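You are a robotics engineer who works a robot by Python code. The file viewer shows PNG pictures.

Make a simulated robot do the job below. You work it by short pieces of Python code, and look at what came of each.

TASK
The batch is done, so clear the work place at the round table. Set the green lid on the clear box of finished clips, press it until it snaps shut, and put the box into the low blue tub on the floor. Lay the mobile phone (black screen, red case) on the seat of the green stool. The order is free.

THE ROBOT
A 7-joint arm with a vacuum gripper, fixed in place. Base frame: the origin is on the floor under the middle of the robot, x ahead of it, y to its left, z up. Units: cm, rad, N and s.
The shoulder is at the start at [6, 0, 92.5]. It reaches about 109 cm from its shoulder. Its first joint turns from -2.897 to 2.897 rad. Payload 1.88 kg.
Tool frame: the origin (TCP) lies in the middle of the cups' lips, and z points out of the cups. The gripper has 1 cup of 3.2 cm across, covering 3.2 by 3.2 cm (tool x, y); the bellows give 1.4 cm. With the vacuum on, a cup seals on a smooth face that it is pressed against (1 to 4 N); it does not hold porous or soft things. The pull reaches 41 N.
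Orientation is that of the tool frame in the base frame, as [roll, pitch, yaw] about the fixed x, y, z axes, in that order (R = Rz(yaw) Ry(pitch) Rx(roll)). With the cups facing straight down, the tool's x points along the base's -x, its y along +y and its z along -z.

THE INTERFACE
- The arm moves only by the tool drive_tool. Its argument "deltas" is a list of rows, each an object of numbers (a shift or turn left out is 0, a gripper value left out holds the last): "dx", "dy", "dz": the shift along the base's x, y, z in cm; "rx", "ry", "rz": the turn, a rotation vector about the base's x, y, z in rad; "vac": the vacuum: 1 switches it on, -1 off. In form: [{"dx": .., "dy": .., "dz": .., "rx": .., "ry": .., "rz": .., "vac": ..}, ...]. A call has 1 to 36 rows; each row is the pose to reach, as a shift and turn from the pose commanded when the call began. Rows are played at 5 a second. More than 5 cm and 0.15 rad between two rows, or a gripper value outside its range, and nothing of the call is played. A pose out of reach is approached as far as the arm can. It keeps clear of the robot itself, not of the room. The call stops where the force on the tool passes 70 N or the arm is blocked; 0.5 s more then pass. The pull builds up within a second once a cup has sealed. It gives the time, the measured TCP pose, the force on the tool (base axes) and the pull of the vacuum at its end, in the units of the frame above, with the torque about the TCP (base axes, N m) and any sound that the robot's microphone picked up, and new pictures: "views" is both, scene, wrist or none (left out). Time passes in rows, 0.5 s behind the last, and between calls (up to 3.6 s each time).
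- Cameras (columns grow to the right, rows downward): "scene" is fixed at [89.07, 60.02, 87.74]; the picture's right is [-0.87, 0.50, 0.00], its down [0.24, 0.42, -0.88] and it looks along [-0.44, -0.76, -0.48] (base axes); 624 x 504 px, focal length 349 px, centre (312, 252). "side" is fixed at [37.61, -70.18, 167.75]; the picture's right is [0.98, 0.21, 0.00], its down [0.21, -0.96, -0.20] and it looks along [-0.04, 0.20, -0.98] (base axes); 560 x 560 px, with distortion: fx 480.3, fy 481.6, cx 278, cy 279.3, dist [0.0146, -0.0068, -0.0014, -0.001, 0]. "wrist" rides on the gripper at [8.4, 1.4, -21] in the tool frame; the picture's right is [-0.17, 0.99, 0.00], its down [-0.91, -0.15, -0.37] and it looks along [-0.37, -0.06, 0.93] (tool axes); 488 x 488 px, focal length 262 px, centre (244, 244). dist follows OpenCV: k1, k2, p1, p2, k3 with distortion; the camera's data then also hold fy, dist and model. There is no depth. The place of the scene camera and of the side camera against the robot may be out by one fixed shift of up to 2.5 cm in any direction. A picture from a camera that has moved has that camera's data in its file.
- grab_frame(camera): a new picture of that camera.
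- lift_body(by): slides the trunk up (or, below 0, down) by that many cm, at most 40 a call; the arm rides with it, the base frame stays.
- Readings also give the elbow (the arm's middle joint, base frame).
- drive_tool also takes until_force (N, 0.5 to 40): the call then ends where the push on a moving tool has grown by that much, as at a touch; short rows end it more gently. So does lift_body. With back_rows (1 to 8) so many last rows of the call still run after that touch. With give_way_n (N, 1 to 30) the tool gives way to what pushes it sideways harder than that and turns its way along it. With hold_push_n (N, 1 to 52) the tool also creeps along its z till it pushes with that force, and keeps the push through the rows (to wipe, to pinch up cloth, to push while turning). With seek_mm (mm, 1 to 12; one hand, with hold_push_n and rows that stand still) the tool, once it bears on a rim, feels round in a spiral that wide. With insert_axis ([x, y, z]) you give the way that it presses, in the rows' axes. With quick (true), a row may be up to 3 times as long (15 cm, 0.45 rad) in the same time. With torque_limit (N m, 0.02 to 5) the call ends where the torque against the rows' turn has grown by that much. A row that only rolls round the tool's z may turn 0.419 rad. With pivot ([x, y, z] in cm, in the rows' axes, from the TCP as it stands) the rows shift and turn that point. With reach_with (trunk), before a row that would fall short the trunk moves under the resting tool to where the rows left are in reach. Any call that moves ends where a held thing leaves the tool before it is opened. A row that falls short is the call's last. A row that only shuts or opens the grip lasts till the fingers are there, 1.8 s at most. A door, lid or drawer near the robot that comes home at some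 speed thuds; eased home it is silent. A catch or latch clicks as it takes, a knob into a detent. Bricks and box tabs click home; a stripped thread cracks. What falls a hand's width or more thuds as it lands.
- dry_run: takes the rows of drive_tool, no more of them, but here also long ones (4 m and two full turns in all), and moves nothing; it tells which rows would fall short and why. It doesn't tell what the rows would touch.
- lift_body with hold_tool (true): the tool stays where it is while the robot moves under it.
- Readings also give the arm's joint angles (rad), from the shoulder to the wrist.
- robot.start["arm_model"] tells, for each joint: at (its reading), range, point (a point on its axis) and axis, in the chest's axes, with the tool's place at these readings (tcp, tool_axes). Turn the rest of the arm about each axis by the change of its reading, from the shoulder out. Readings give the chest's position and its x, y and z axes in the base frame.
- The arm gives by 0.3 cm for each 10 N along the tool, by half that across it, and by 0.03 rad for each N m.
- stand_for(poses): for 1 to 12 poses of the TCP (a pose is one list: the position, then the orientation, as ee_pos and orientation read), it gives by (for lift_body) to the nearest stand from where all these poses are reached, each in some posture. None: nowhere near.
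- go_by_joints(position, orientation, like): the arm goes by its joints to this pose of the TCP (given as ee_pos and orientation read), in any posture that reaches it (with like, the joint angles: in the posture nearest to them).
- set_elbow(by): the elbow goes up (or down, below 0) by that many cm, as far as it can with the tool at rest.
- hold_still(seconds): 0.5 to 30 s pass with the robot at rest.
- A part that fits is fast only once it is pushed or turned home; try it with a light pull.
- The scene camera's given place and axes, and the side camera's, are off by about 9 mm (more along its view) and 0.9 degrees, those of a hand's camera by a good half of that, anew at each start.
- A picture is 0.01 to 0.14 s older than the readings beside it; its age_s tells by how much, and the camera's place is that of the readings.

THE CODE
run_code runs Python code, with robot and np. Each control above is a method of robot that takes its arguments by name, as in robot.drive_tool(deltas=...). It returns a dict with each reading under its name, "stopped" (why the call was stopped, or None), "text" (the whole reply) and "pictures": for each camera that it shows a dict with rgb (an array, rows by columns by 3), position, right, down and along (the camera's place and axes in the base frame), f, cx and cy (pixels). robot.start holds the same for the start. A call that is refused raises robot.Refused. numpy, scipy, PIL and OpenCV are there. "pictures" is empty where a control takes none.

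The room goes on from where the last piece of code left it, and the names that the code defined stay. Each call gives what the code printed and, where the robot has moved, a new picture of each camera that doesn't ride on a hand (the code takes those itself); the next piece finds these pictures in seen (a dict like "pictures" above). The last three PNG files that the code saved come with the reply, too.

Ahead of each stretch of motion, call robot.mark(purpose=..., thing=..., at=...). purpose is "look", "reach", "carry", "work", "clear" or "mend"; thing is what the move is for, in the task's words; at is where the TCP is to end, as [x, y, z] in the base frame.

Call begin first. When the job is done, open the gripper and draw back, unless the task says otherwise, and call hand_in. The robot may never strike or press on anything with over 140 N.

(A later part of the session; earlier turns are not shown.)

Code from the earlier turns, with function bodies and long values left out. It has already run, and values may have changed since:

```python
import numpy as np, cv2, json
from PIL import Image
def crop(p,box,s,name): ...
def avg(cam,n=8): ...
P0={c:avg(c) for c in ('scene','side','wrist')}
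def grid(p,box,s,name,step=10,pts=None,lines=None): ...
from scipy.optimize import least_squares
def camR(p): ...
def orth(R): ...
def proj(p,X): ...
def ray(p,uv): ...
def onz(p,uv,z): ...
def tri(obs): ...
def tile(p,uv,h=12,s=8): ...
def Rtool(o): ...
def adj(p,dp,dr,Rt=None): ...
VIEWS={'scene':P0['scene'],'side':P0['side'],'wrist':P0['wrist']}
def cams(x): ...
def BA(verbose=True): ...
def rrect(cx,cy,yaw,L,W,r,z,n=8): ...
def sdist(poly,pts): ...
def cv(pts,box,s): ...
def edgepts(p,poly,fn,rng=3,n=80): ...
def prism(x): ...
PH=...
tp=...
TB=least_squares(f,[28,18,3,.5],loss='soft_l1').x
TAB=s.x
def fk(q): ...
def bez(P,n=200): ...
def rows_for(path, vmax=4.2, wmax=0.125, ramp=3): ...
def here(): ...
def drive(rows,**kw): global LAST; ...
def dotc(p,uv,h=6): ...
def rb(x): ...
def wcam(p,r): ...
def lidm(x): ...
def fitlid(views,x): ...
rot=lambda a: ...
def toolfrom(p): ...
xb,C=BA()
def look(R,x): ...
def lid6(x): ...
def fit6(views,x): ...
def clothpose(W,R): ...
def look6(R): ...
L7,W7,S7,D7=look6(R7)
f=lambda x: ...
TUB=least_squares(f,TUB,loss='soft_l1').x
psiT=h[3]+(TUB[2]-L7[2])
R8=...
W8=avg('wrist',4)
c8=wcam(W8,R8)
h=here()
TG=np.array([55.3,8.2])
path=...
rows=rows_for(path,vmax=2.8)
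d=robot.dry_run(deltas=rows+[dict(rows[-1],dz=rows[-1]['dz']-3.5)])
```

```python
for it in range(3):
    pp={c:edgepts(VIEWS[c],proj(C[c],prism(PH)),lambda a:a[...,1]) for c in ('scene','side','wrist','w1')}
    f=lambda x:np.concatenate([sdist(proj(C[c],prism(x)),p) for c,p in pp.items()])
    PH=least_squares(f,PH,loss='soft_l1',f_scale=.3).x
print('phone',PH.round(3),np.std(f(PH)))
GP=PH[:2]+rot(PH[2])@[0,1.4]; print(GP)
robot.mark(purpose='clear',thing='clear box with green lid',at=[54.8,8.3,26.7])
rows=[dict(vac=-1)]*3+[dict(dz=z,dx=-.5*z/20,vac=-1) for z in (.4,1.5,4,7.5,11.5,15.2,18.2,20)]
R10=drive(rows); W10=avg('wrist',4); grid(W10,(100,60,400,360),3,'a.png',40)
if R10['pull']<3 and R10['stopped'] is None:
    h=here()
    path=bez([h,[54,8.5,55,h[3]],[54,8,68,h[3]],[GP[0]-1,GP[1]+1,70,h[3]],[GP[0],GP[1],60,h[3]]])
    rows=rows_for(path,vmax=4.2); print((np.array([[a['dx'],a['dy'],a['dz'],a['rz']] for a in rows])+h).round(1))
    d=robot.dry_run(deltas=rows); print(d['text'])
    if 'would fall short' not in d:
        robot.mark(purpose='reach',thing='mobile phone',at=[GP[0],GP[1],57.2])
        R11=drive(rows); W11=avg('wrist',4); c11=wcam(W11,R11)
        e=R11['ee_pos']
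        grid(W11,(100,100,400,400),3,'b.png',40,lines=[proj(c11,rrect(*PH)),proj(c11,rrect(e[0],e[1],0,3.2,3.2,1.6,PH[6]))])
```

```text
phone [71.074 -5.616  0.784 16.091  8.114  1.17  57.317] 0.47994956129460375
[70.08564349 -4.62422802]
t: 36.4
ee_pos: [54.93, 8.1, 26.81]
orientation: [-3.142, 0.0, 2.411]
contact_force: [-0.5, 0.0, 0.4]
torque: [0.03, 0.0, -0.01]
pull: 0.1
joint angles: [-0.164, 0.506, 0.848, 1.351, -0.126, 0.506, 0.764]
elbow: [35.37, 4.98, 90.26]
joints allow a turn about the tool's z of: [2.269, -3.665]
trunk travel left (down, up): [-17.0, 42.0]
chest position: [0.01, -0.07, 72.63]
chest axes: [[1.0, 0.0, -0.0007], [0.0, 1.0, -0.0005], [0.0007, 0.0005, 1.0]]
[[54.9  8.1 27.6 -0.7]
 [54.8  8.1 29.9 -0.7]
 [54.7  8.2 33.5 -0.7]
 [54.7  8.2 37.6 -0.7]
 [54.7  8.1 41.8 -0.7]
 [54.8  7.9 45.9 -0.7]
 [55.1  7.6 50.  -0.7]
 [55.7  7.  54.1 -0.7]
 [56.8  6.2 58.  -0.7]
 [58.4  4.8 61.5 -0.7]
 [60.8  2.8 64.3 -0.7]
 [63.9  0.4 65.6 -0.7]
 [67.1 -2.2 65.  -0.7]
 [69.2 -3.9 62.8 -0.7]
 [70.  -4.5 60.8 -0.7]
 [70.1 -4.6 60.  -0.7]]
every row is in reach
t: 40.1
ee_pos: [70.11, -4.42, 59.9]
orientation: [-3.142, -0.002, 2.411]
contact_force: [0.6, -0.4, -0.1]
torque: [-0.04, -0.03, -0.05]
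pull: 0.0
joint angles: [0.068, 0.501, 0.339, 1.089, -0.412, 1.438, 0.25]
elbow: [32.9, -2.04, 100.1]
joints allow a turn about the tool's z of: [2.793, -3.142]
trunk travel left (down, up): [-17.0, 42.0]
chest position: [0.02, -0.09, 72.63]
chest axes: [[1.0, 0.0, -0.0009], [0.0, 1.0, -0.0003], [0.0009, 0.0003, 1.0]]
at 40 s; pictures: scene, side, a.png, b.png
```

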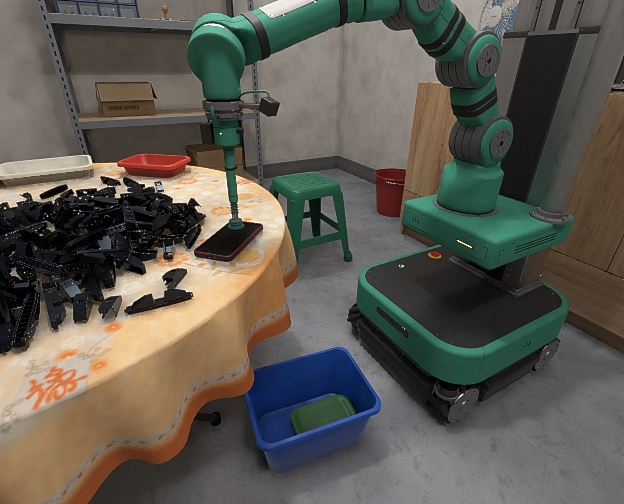

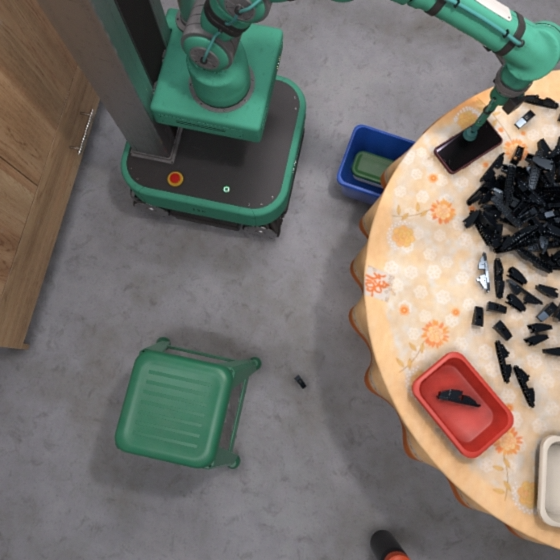

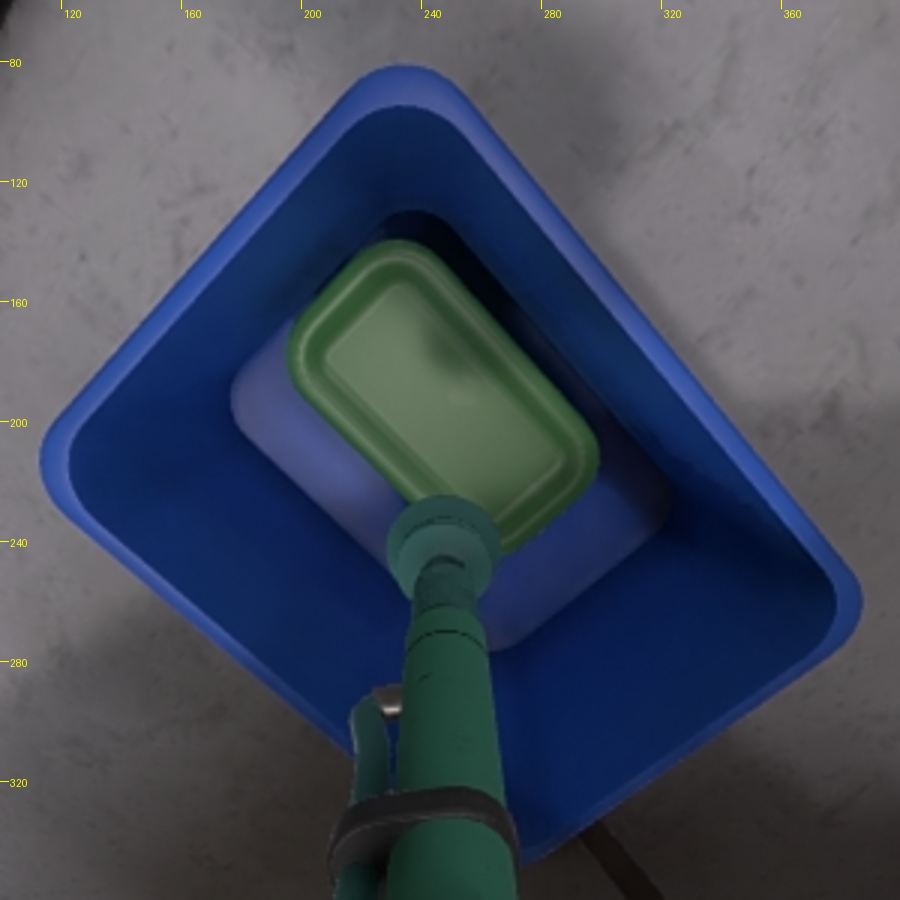

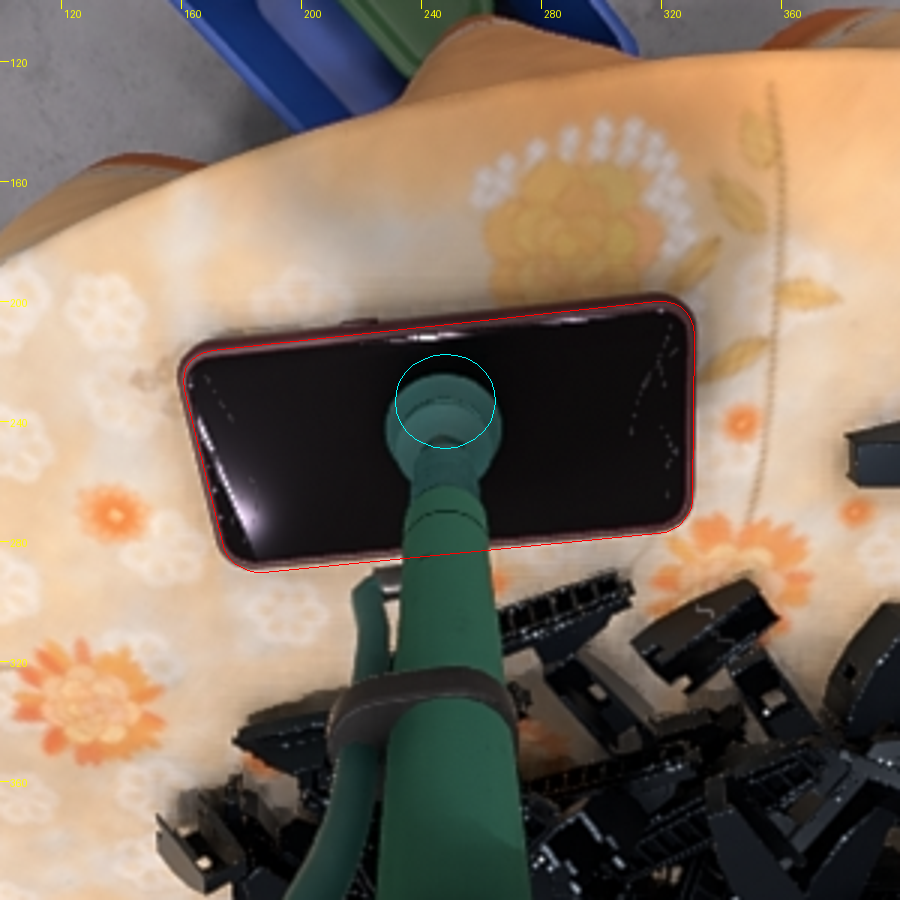

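```python
robot.mark(purpose='reach',thing='mobile phone',at=[GP[0],GP[1],57.1])
R12=drive([dict(dz=-z,vac=1) for z in [.5,1,1.5,1.9,2.25,2.55,2.8,3.05,3.3,3.55,3.8,4.05,4.3]],until_force=4)
W12=avg('wrist',4); c12=wcam(W12,R12)
sp={'side':cv([(235,148),(400,181),(600,222),(655,262),(650,380),(610,545),(578,680),(500,741),(350,712),(150,667),(85,630),(77,575),(120,410),(165,245),(190,185)],(100,320),5),
'scene':cv([(870,180),(950,167),(1010,160),(1060,177),(1130,207),(815,200)],(110,140),5),
'wrist':cv([(50,724),(150,707),(270,686),(10,18)],(0,0),5)}
def seat(x): return np.vstack([rrect(x[0],x[1],x[2],x[3],x[3],3.5,x[4]-1.5),rrect(x[0],x[1],x[2],x[3]-.8,x[3]-.8,3.2,x[4]-.45),rrect(x[0],x[1],x[2],x[3]-3,x[3]-3,2.2,x[4]),rrect(x[0],x[1],x[2],x[3],x[3],3.5,x[4]-3.5)])
f=lambda x:np.concatenate([sdist(proj(C[c],seat(x)),p) for c,p in sp.items()])
ST=least_squares(f,[11,-84,0,27,40],loss='soft_l1').x; print('seat',ST.round(2),f(ST).round(1))
h=here(); psiS=h[3]-PH[2]+ST[2]
for y in (-77,-77.5,-78,-78.3):
    rows=[dict(dx=a-h[0],dy=b-h[1],dz=c-h[2],rz=e-h[3]) for a,b,c,e in [(66,-8,66,h[3]),(45,-50,64,-1.2),(11,-73,50,psiS),(10.8,y,44,psiS),(10.8,y,39.5,psiS)]]
    print(y,robot.dry_run(deltas=rows)['text'])
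grid(P0['side'],(100,320,320,490),5,'a.png',lines=[proj(C['side'],rrect(10.8,-79.1,ST[2],16,8,1,ST[4])),proj(C['side'],seat(ST))])
```

```text
t: 42.4
ee_pos: [69.94, -4.34, 57.38]
orientation: [-3.142, 0.0, 2.411]
contact_force: [0.2, -1.1, -0.6]
torque: [-0.01, -0.04, -0.03]
pull: 40.7
joint angles: [0.07, 0.511, 0.367, 1.101, -0.389, 1.375, 0.272]
elbow: [33.55, -1.54, 99.68]
joints allow a turn about the tool's z of: [2.793, -3.142]
trunk travel left (down, up): [-17.0, 42.0]
chest position: [-0.14, 0.11, 72.7]
chest axes: [[1.0, 0.0, 0.0006], [0.0, 1.0, -0.0003], [-0.0006, 0.0003, 1.0]]
stopped in row 9: the force on the tool changed by as much as was asked; the commanded pose now lies on the row's line, as far along as the tool got
seat [ 1.132e+01 -8.392e+01 -1.000e-02  2.638e+01  4.009e+01] [ 0.3 -0.   0.9 -0.9 -0.1 -0.2 -0.2 -0.8  0.2  0.7  0.1 -0.   0.6  0.8
 -0.3  0.1  0.4  0.2 -0.5  0.4 -1.1  0.3  0.4  0.5 -1.1]
-77 every row is in reach
-77.5 every row is in reach
-78 every row is in reach
-78.3 every row is in reach
at 42 s; pictures: scene, side, a.png
```

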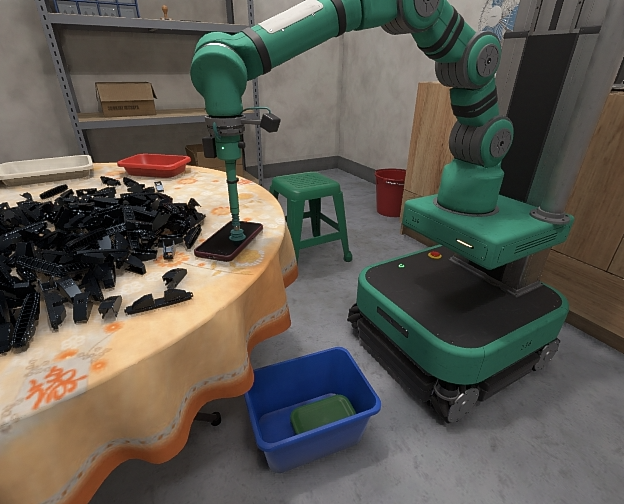

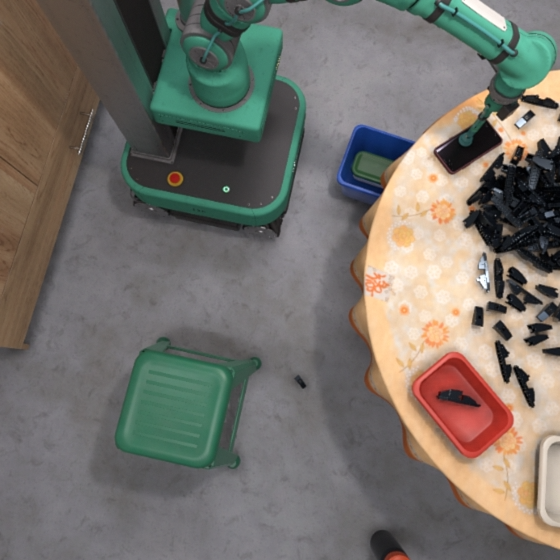

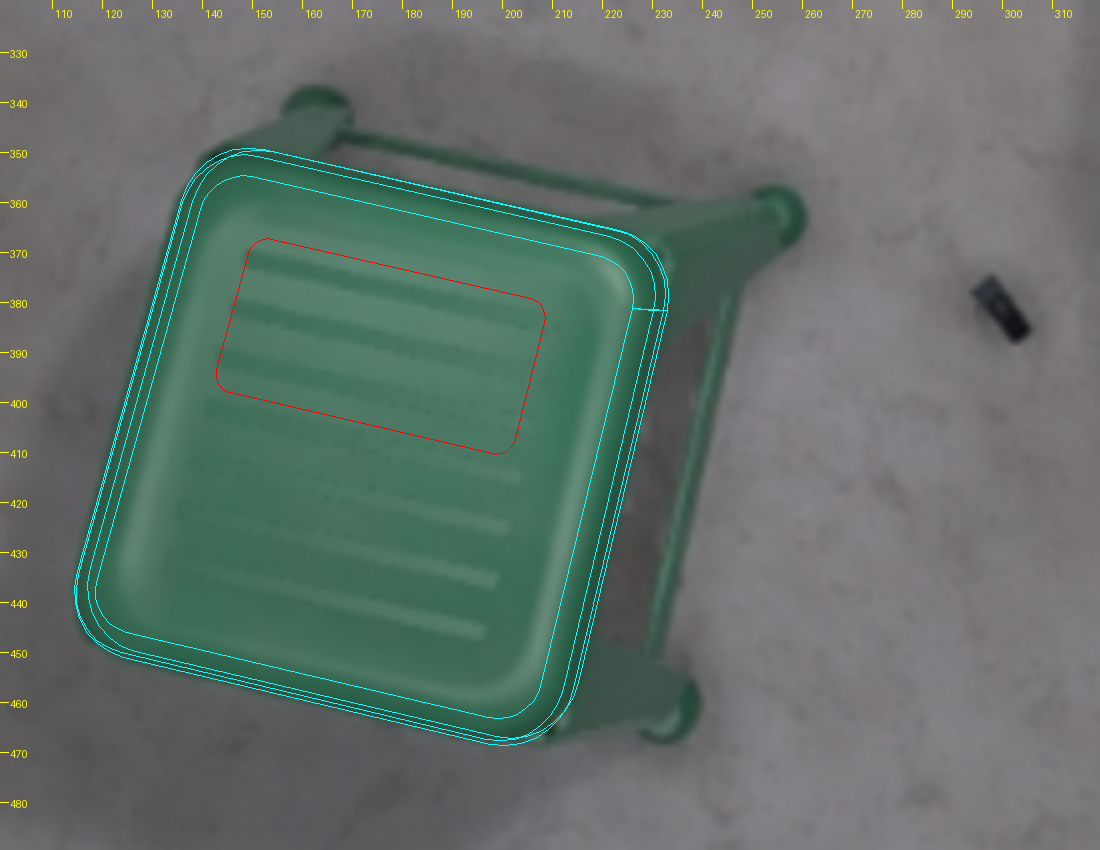

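```python
h=here(); G=np.array([11.2,-77.5,44.0,psiS])
p1=bez([h,h+[0,0,6,0],[67,-6,65,h[3]-.02],[61,-19,65,h[3]-.15]])
p2=bez([p1[-1],[48,-47,65,h[3]-.45],[25,-68,66,psiS],[11.2,-76.5,53,psiS],G])
rows=rows_for(np.vstack([p1,p2[1:]]),vmax=4.0,ramp=5); Q=np.array([[a['dx'],a['dy'],a['dz'],a['rz']] for a in rows])+h
print(len(rows)); print(np.c_[Q,np.hypot(Q[:,0]-TAB[0],Q[:,1]-TAB[1]),np.linalg.norm(Q[:,:3]+[0,0,30.6]-[6,0,72.7],axis=1)].round(1))
d=robot.dry_run(deltas=rows); print(d['text'])
if 'would fall short' not in d:
    robot.mark(purpose='carry',thing='mobile phone',at=[11.2,-77.5,41.3])
    R13=drive(rows); W13=avg('wrist',4); c13=wcam(W13,R13); S13=avg('scene',4)
    grid(W13,(0,0,488,488),2,'a.png',40,lines=[proj(c13,seat(ST))]); grid(S13,(260,130,370,230),8,'b.png')
```

```text
32
[[ 69.9  -4.3  57.8  -0.7  49.6  66. ]
 [ 69.8  -4.4  59.1  -0.7  49.7  66.2]
 [ 69.4  -4.8  61.   -0.7  49.8  66.4]
 [ 68.2  -6.2  63.1  -0.8  50.   65.9]
 [ 66.2  -9.   64.3  -0.8  50.   64.8]
 [ 64.3 -12.4  64.8  -0.8  50.1  63.8]
 [ 62.5 -15.8  65.   -0.8  50.3  63. ]
 [ 60.8 -19.4  65.   -0.9  50.7  62.5]
 [ 59.1 -22.9  65.   -0.9  51.4  62.2]
 [ 57.3 -26.3  65.   -1.   52.5  62. ]
 [ 55.3 -29.7  65.   -1.   54.   62. ]
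 [ 53.2 -33.1  65.   -1.   55.9  62. ]
 [ 51.1 -36.3  64.9  -1.1  58.   62.2]
 [ 48.8 -39.5  64.8  -1.1  60.4  62.5]
 [ 46.5 -42.7  64.7  -1.2  63.1  63. ]
 [ 44.1 -45.7  64.4  -1.2  65.9  63.6]
 [ 41.6 -48.7  64.1  -1.2  68.9  64.3]
 [ 39.  -51.7  63.7  -1.3  72.   65.1]
 [ 36.4 -54.6  63.2  -1.3  75.3  66. ]
 [ 33.8 -57.4  62.6  -1.3  78.6  67. ]
 [ 31.1 -60.1  61.9  -1.4  82.   68.1]
 [ 28.3 -62.7  60.9  -1.4  85.4  69.2]
 [ 25.6 -65.3  59.8  -1.4  88.9  70.4]
 [ 22.8 -67.7  58.4  -1.5  92.3  71.7]
 [ 20.1 -70.1  56.8  -1.5  95.6  73. ]
 [ 17.5 -72.2  54.9  -1.5  98.9  74.2]
 [ 15.1 -74.2  52.5  -1.5 101.9  75.4]
 [ 13.1 -75.7  49.9  -1.5 104.3  76.5]
 [ 11.9 -76.7  47.6  -1.5 105.8  77.1]
 [ 11.4 -77.2  45.7  -1.5 106.5  77.5]
 [ 11.2 -77.4  44.5  -1.5 106.7  77.7]
 [ 11.2 -77.5  44.   -1.5 106.8  77.7]]
every row is in reach
t: 49.3
ee_pos: [11.3, -77.75, 43.91]
orientation: [3.139, 0.004, 1.613]
contact_force: [-0.2, 0.4, -1.9]
torque: [0.02, -0.02, -0.01]
pull: 40.8
joint angles: [1.503, 1.337, 0.003, 0.421, -0.496, 1.648, -0.469]
elbow: [8.65, -39.1, 78.12]
joints allow a turn about the tool's z of: [3.491, -2.443]
trunk travel left (down, up): [-17.0, 42.0]
chest position: [-0.13, 0.11, 72.71]
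chest axes: [[1.0, 0.0, 0.0005], [0.0, 1.0, -0.0002], [-0.0005, 0.0002, 1.0]]
at 49 s; pictures: scene, side, a.png, b.png
```

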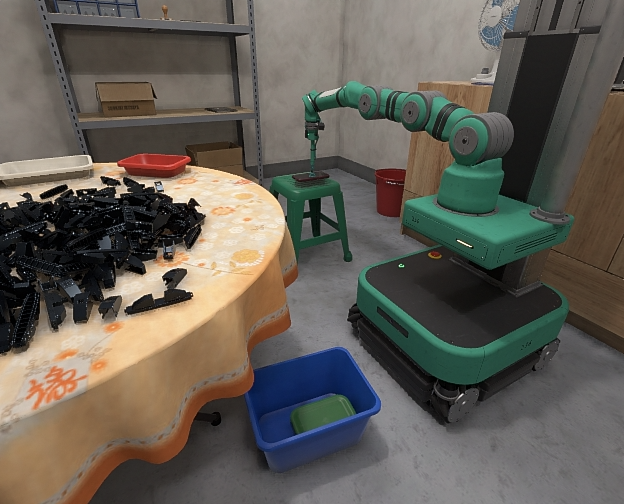

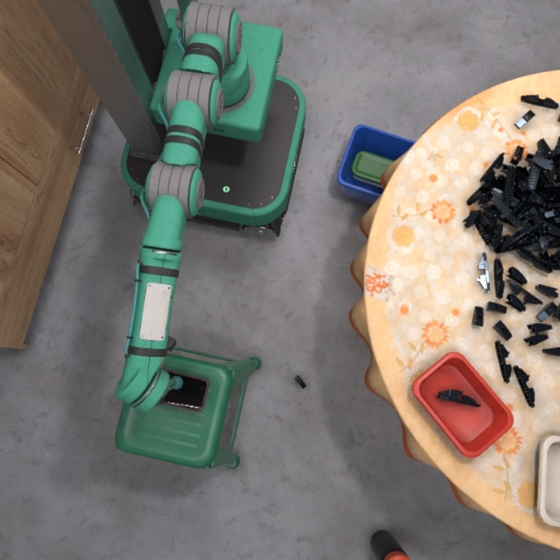

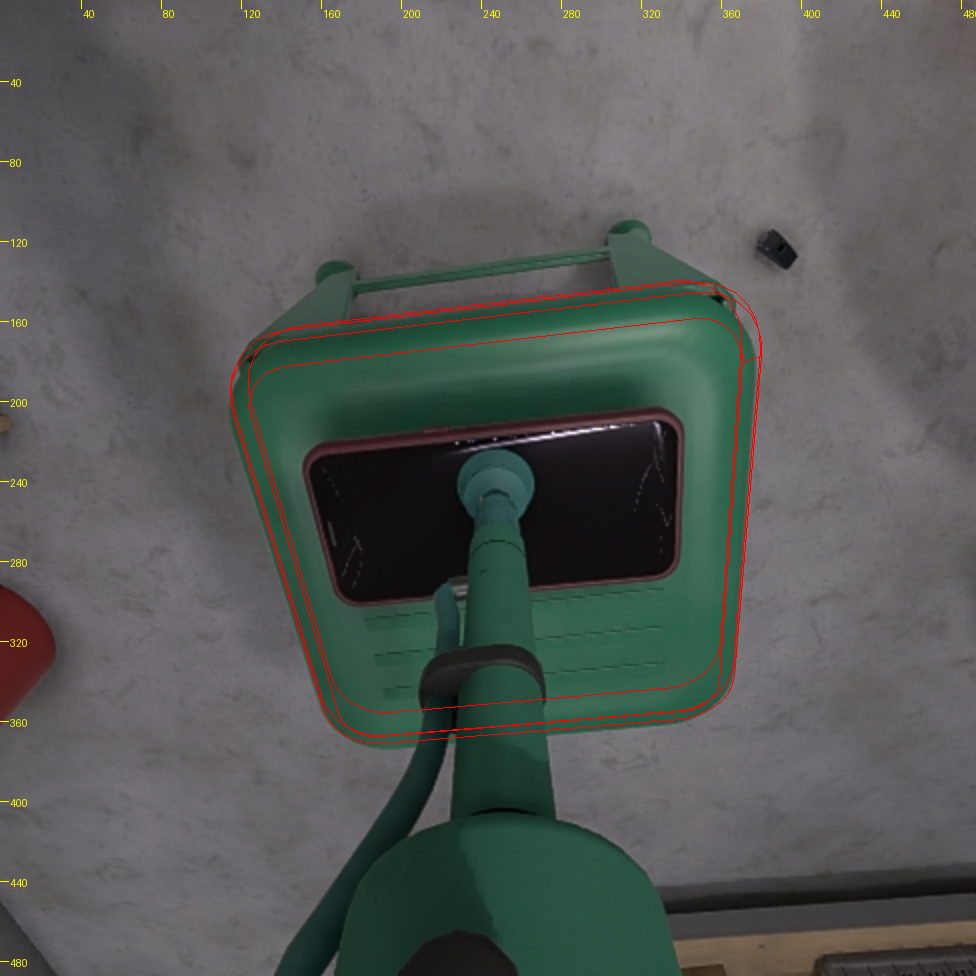

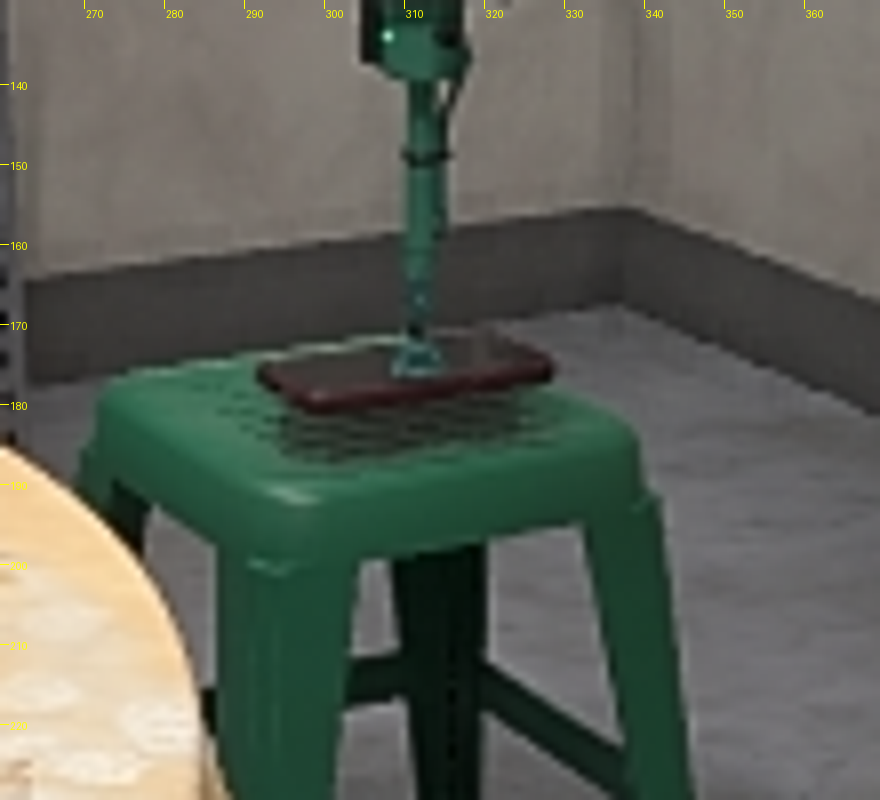

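```python
robot.mark(purpose='carry',thing='mobile phone',at=[11.3,-77.7,41.3])
R14=drive([dict(dz=-z) for z in [.4,.8,1.2,1.6,1.9,2.2,2.45,2.7,2.95,3.2,3.45,3.7,3.95,4.2]],until_force=4)
W14=avg('wrist',4); S14=avg('scene',4)
grid(W14,(90,100,400,410),3,'a.png',40); grid(S14,(260,130,370,230),8,'b.png')
```

```text
t: 51.7
ee_pos: [11.43, -77.64, 41.49]
orientation: [3.141, 0.004, 1.613]
contact_force: [-0.3, -1.0, -1.5]
torque: [-0.03, 0.01, -0.04]
pull: 41.5
joint angles: [1.503, 1.358, 0.021, 0.417, -0.476, 1.602, -0.45]
elbow: [8.84, -39.51, 76.88]
joints allow a turn about the tool's z of: [3.491, -2.443]
trunk travel left (down, up): [-17.0, 42.0]
chest position: [-0.13, 0.11, 72.7]
chest axes: [[1.0, 0.0, 0.0005], [0.0, 1.0, -0.0002], [-0.0005, 0.0002, 1.0]]
stopped in row 10: the force on the tool changed by as much as was asked; the commanded pose now lies on the row's line, as far along as the tool got
at 52 s; pictures: scene, side, a.png, b.png
```

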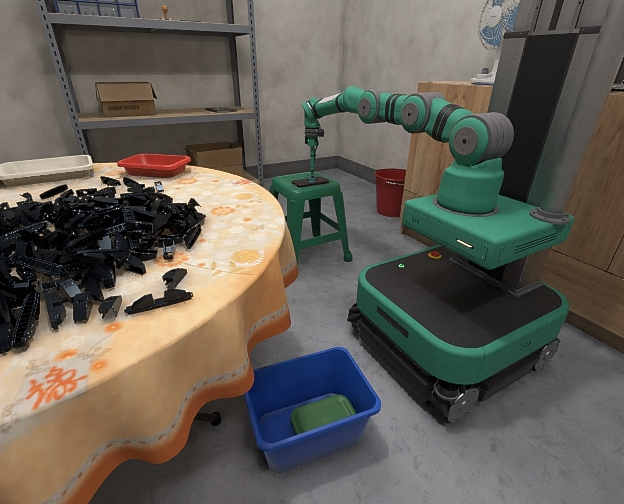

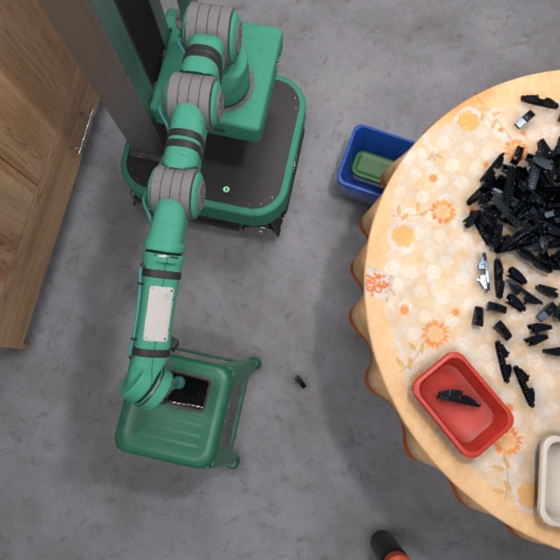

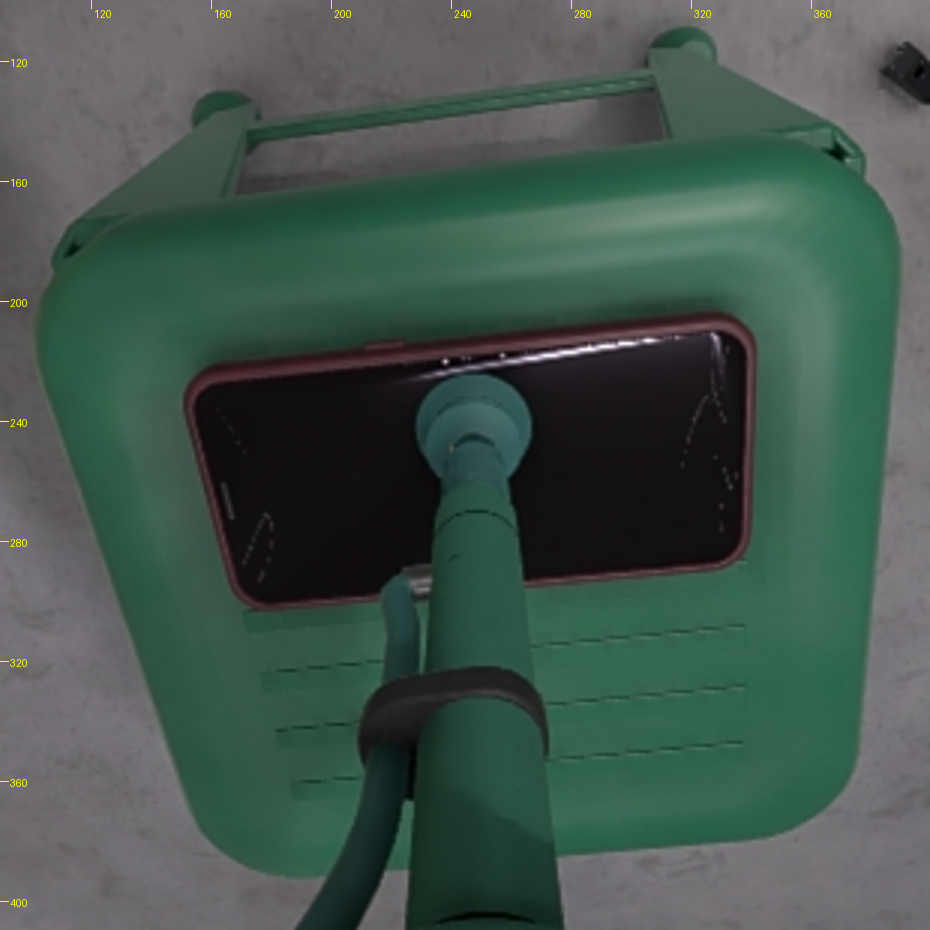

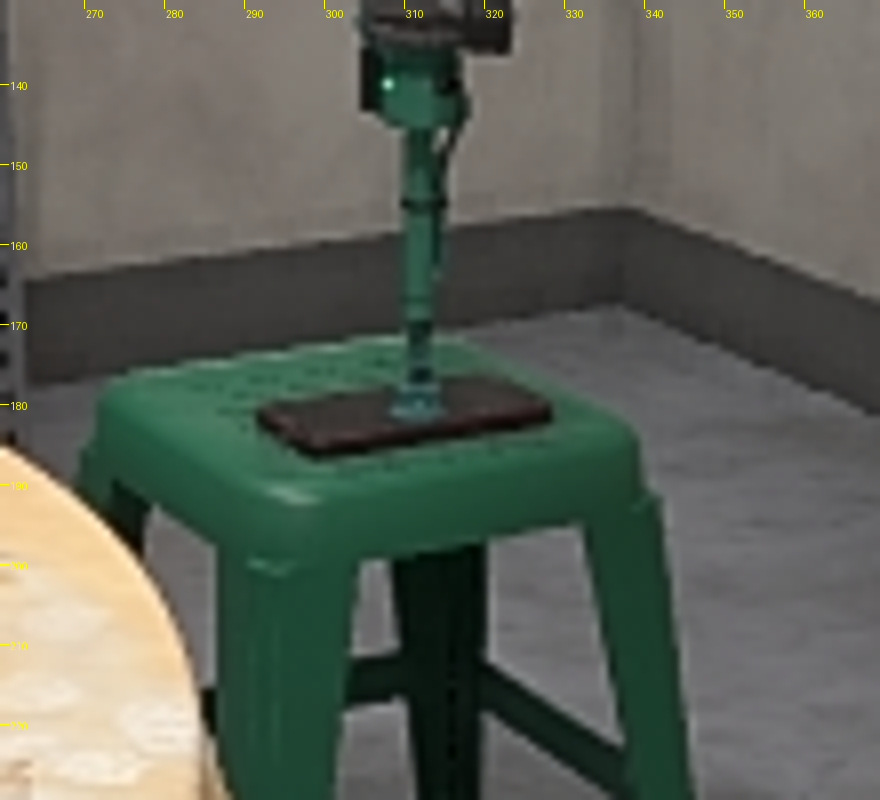

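```python
h=here(); G=np.array([13,-64,60,h[3]])
rows=[dict(vac=-1)]*3+rows_for(bez([h,h+[0,0,7,0],[12,-73,54,h[3]],G]),vmax=3.8)
d=robot.dry_run(deltas=rows); print(d['text'])
if 'would fall short' not in d:
    robot.mark(purpose='clear',thing='mobile phone',at=G[:3].tolist())
    R15=drive(rows)
    W15=avg('wrist',4); S15=avg('scene',4); D15=avg('side',4)
    grid(W15,(0,0,488,488),2,'a.png',40)
    Image.fromarray(np.hstack([P0['side']['rgb'],D15['rgb'],np.clip(3*np.abs(P0['side']['rgb'].astype(int)-D15['rgb']),0,255).astype(np.uint8)])).save('b.png')
    grid(S15,(220,150,400,490),3,'c.png',20)
```

```text
every row is in reach
t: 55.2
ee_pos: [12.81, -63.93, 59.89]
orientation: [3.141, 0.004, 1.613]
contact_force: [0.3, 0.1, 0.4]
torque: [0.02, 0.02, -0.03]
pull: 0.0
joint angles: [1.464, 0.513, 0.312, 1.108, -0.408, 1.424, -0.344]
elbow: [9.08, -26.86, 100.7]
joints allow a turn about the tool's z of: [3.316, -2.618]
trunk travel left (down, up): [-17.0, 42.0]
chest position: [-0.06, -0.06, 72.55]
chest axes: [[1.0, 0.0, 0.0003], [0.0, 1.0, 0.0009], [-0.0003, -0.0009, 1.0]]
at 55 s; pictures: scene, side, a.png, b.png, c.png
```

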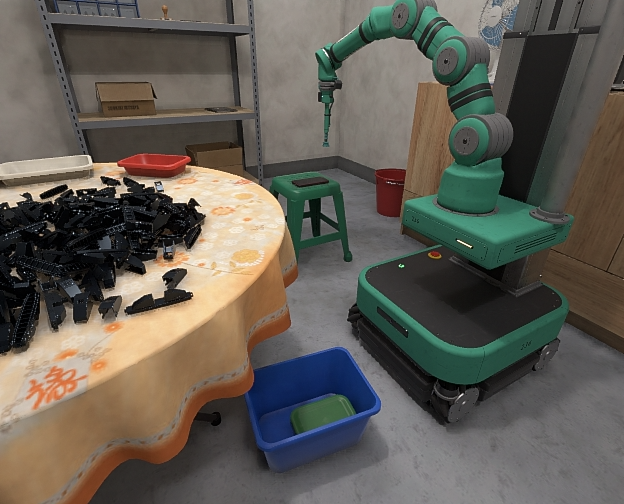

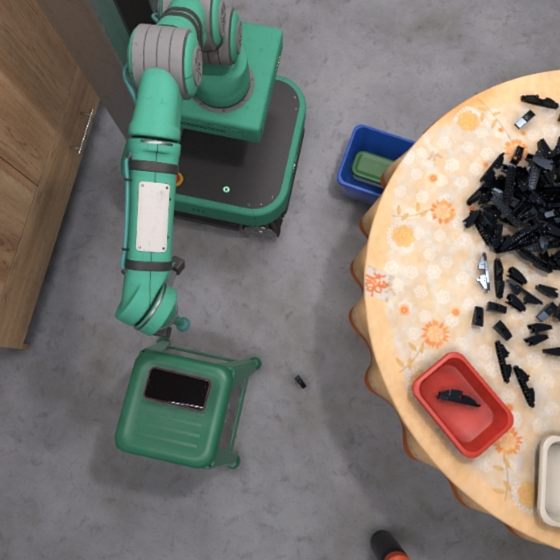

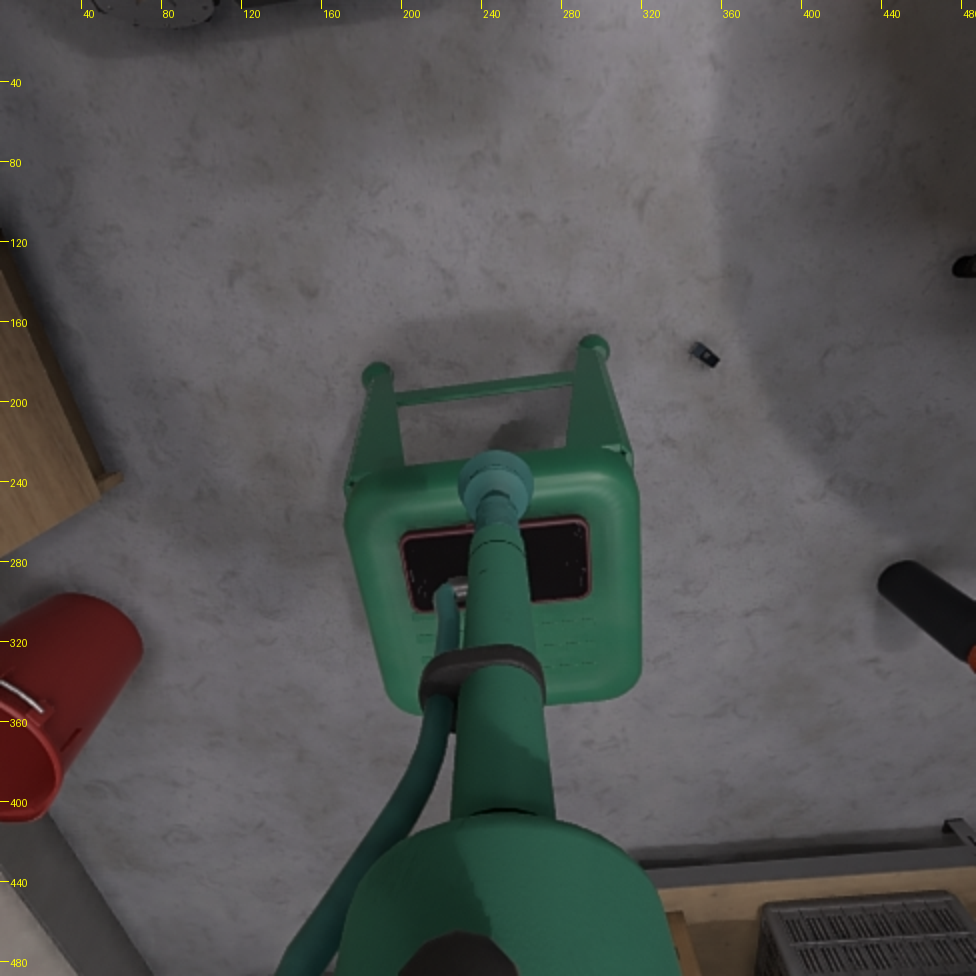

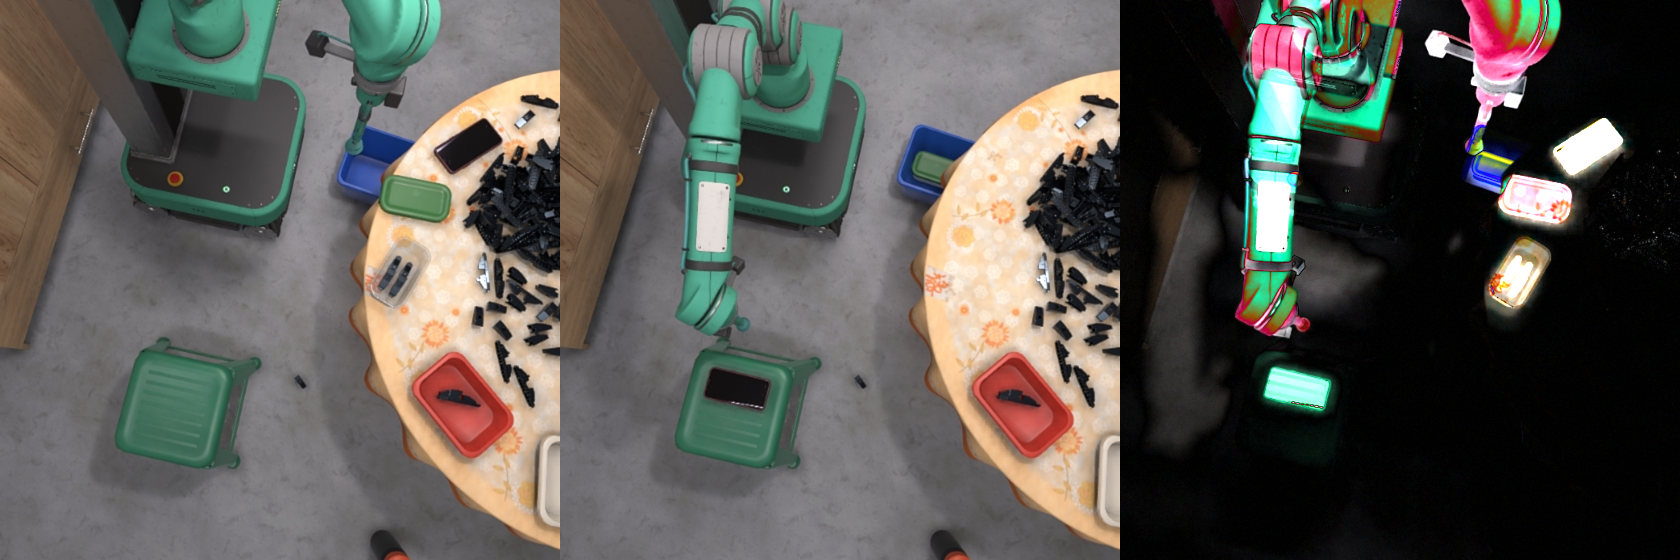

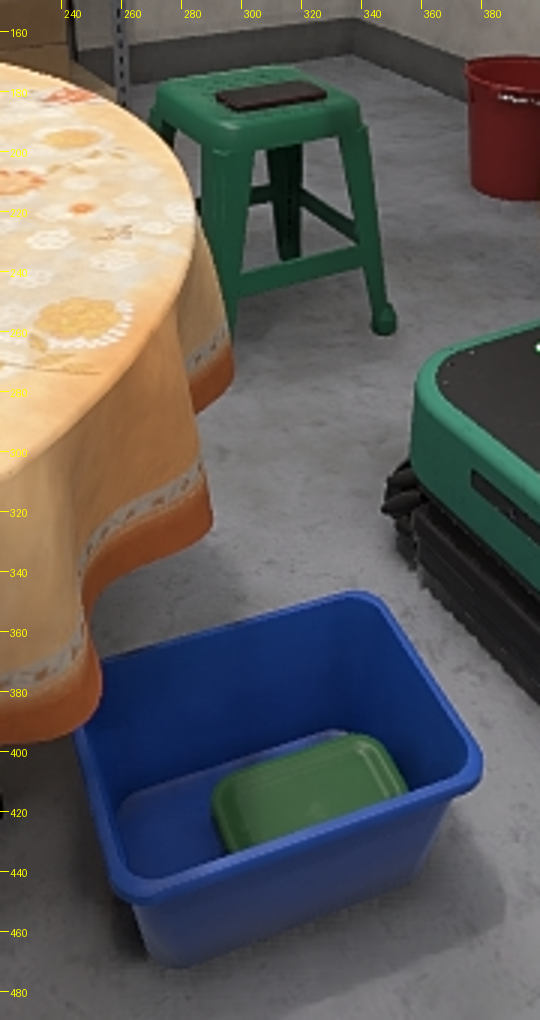

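Request:
hand_in()

```text
Handed in.
```

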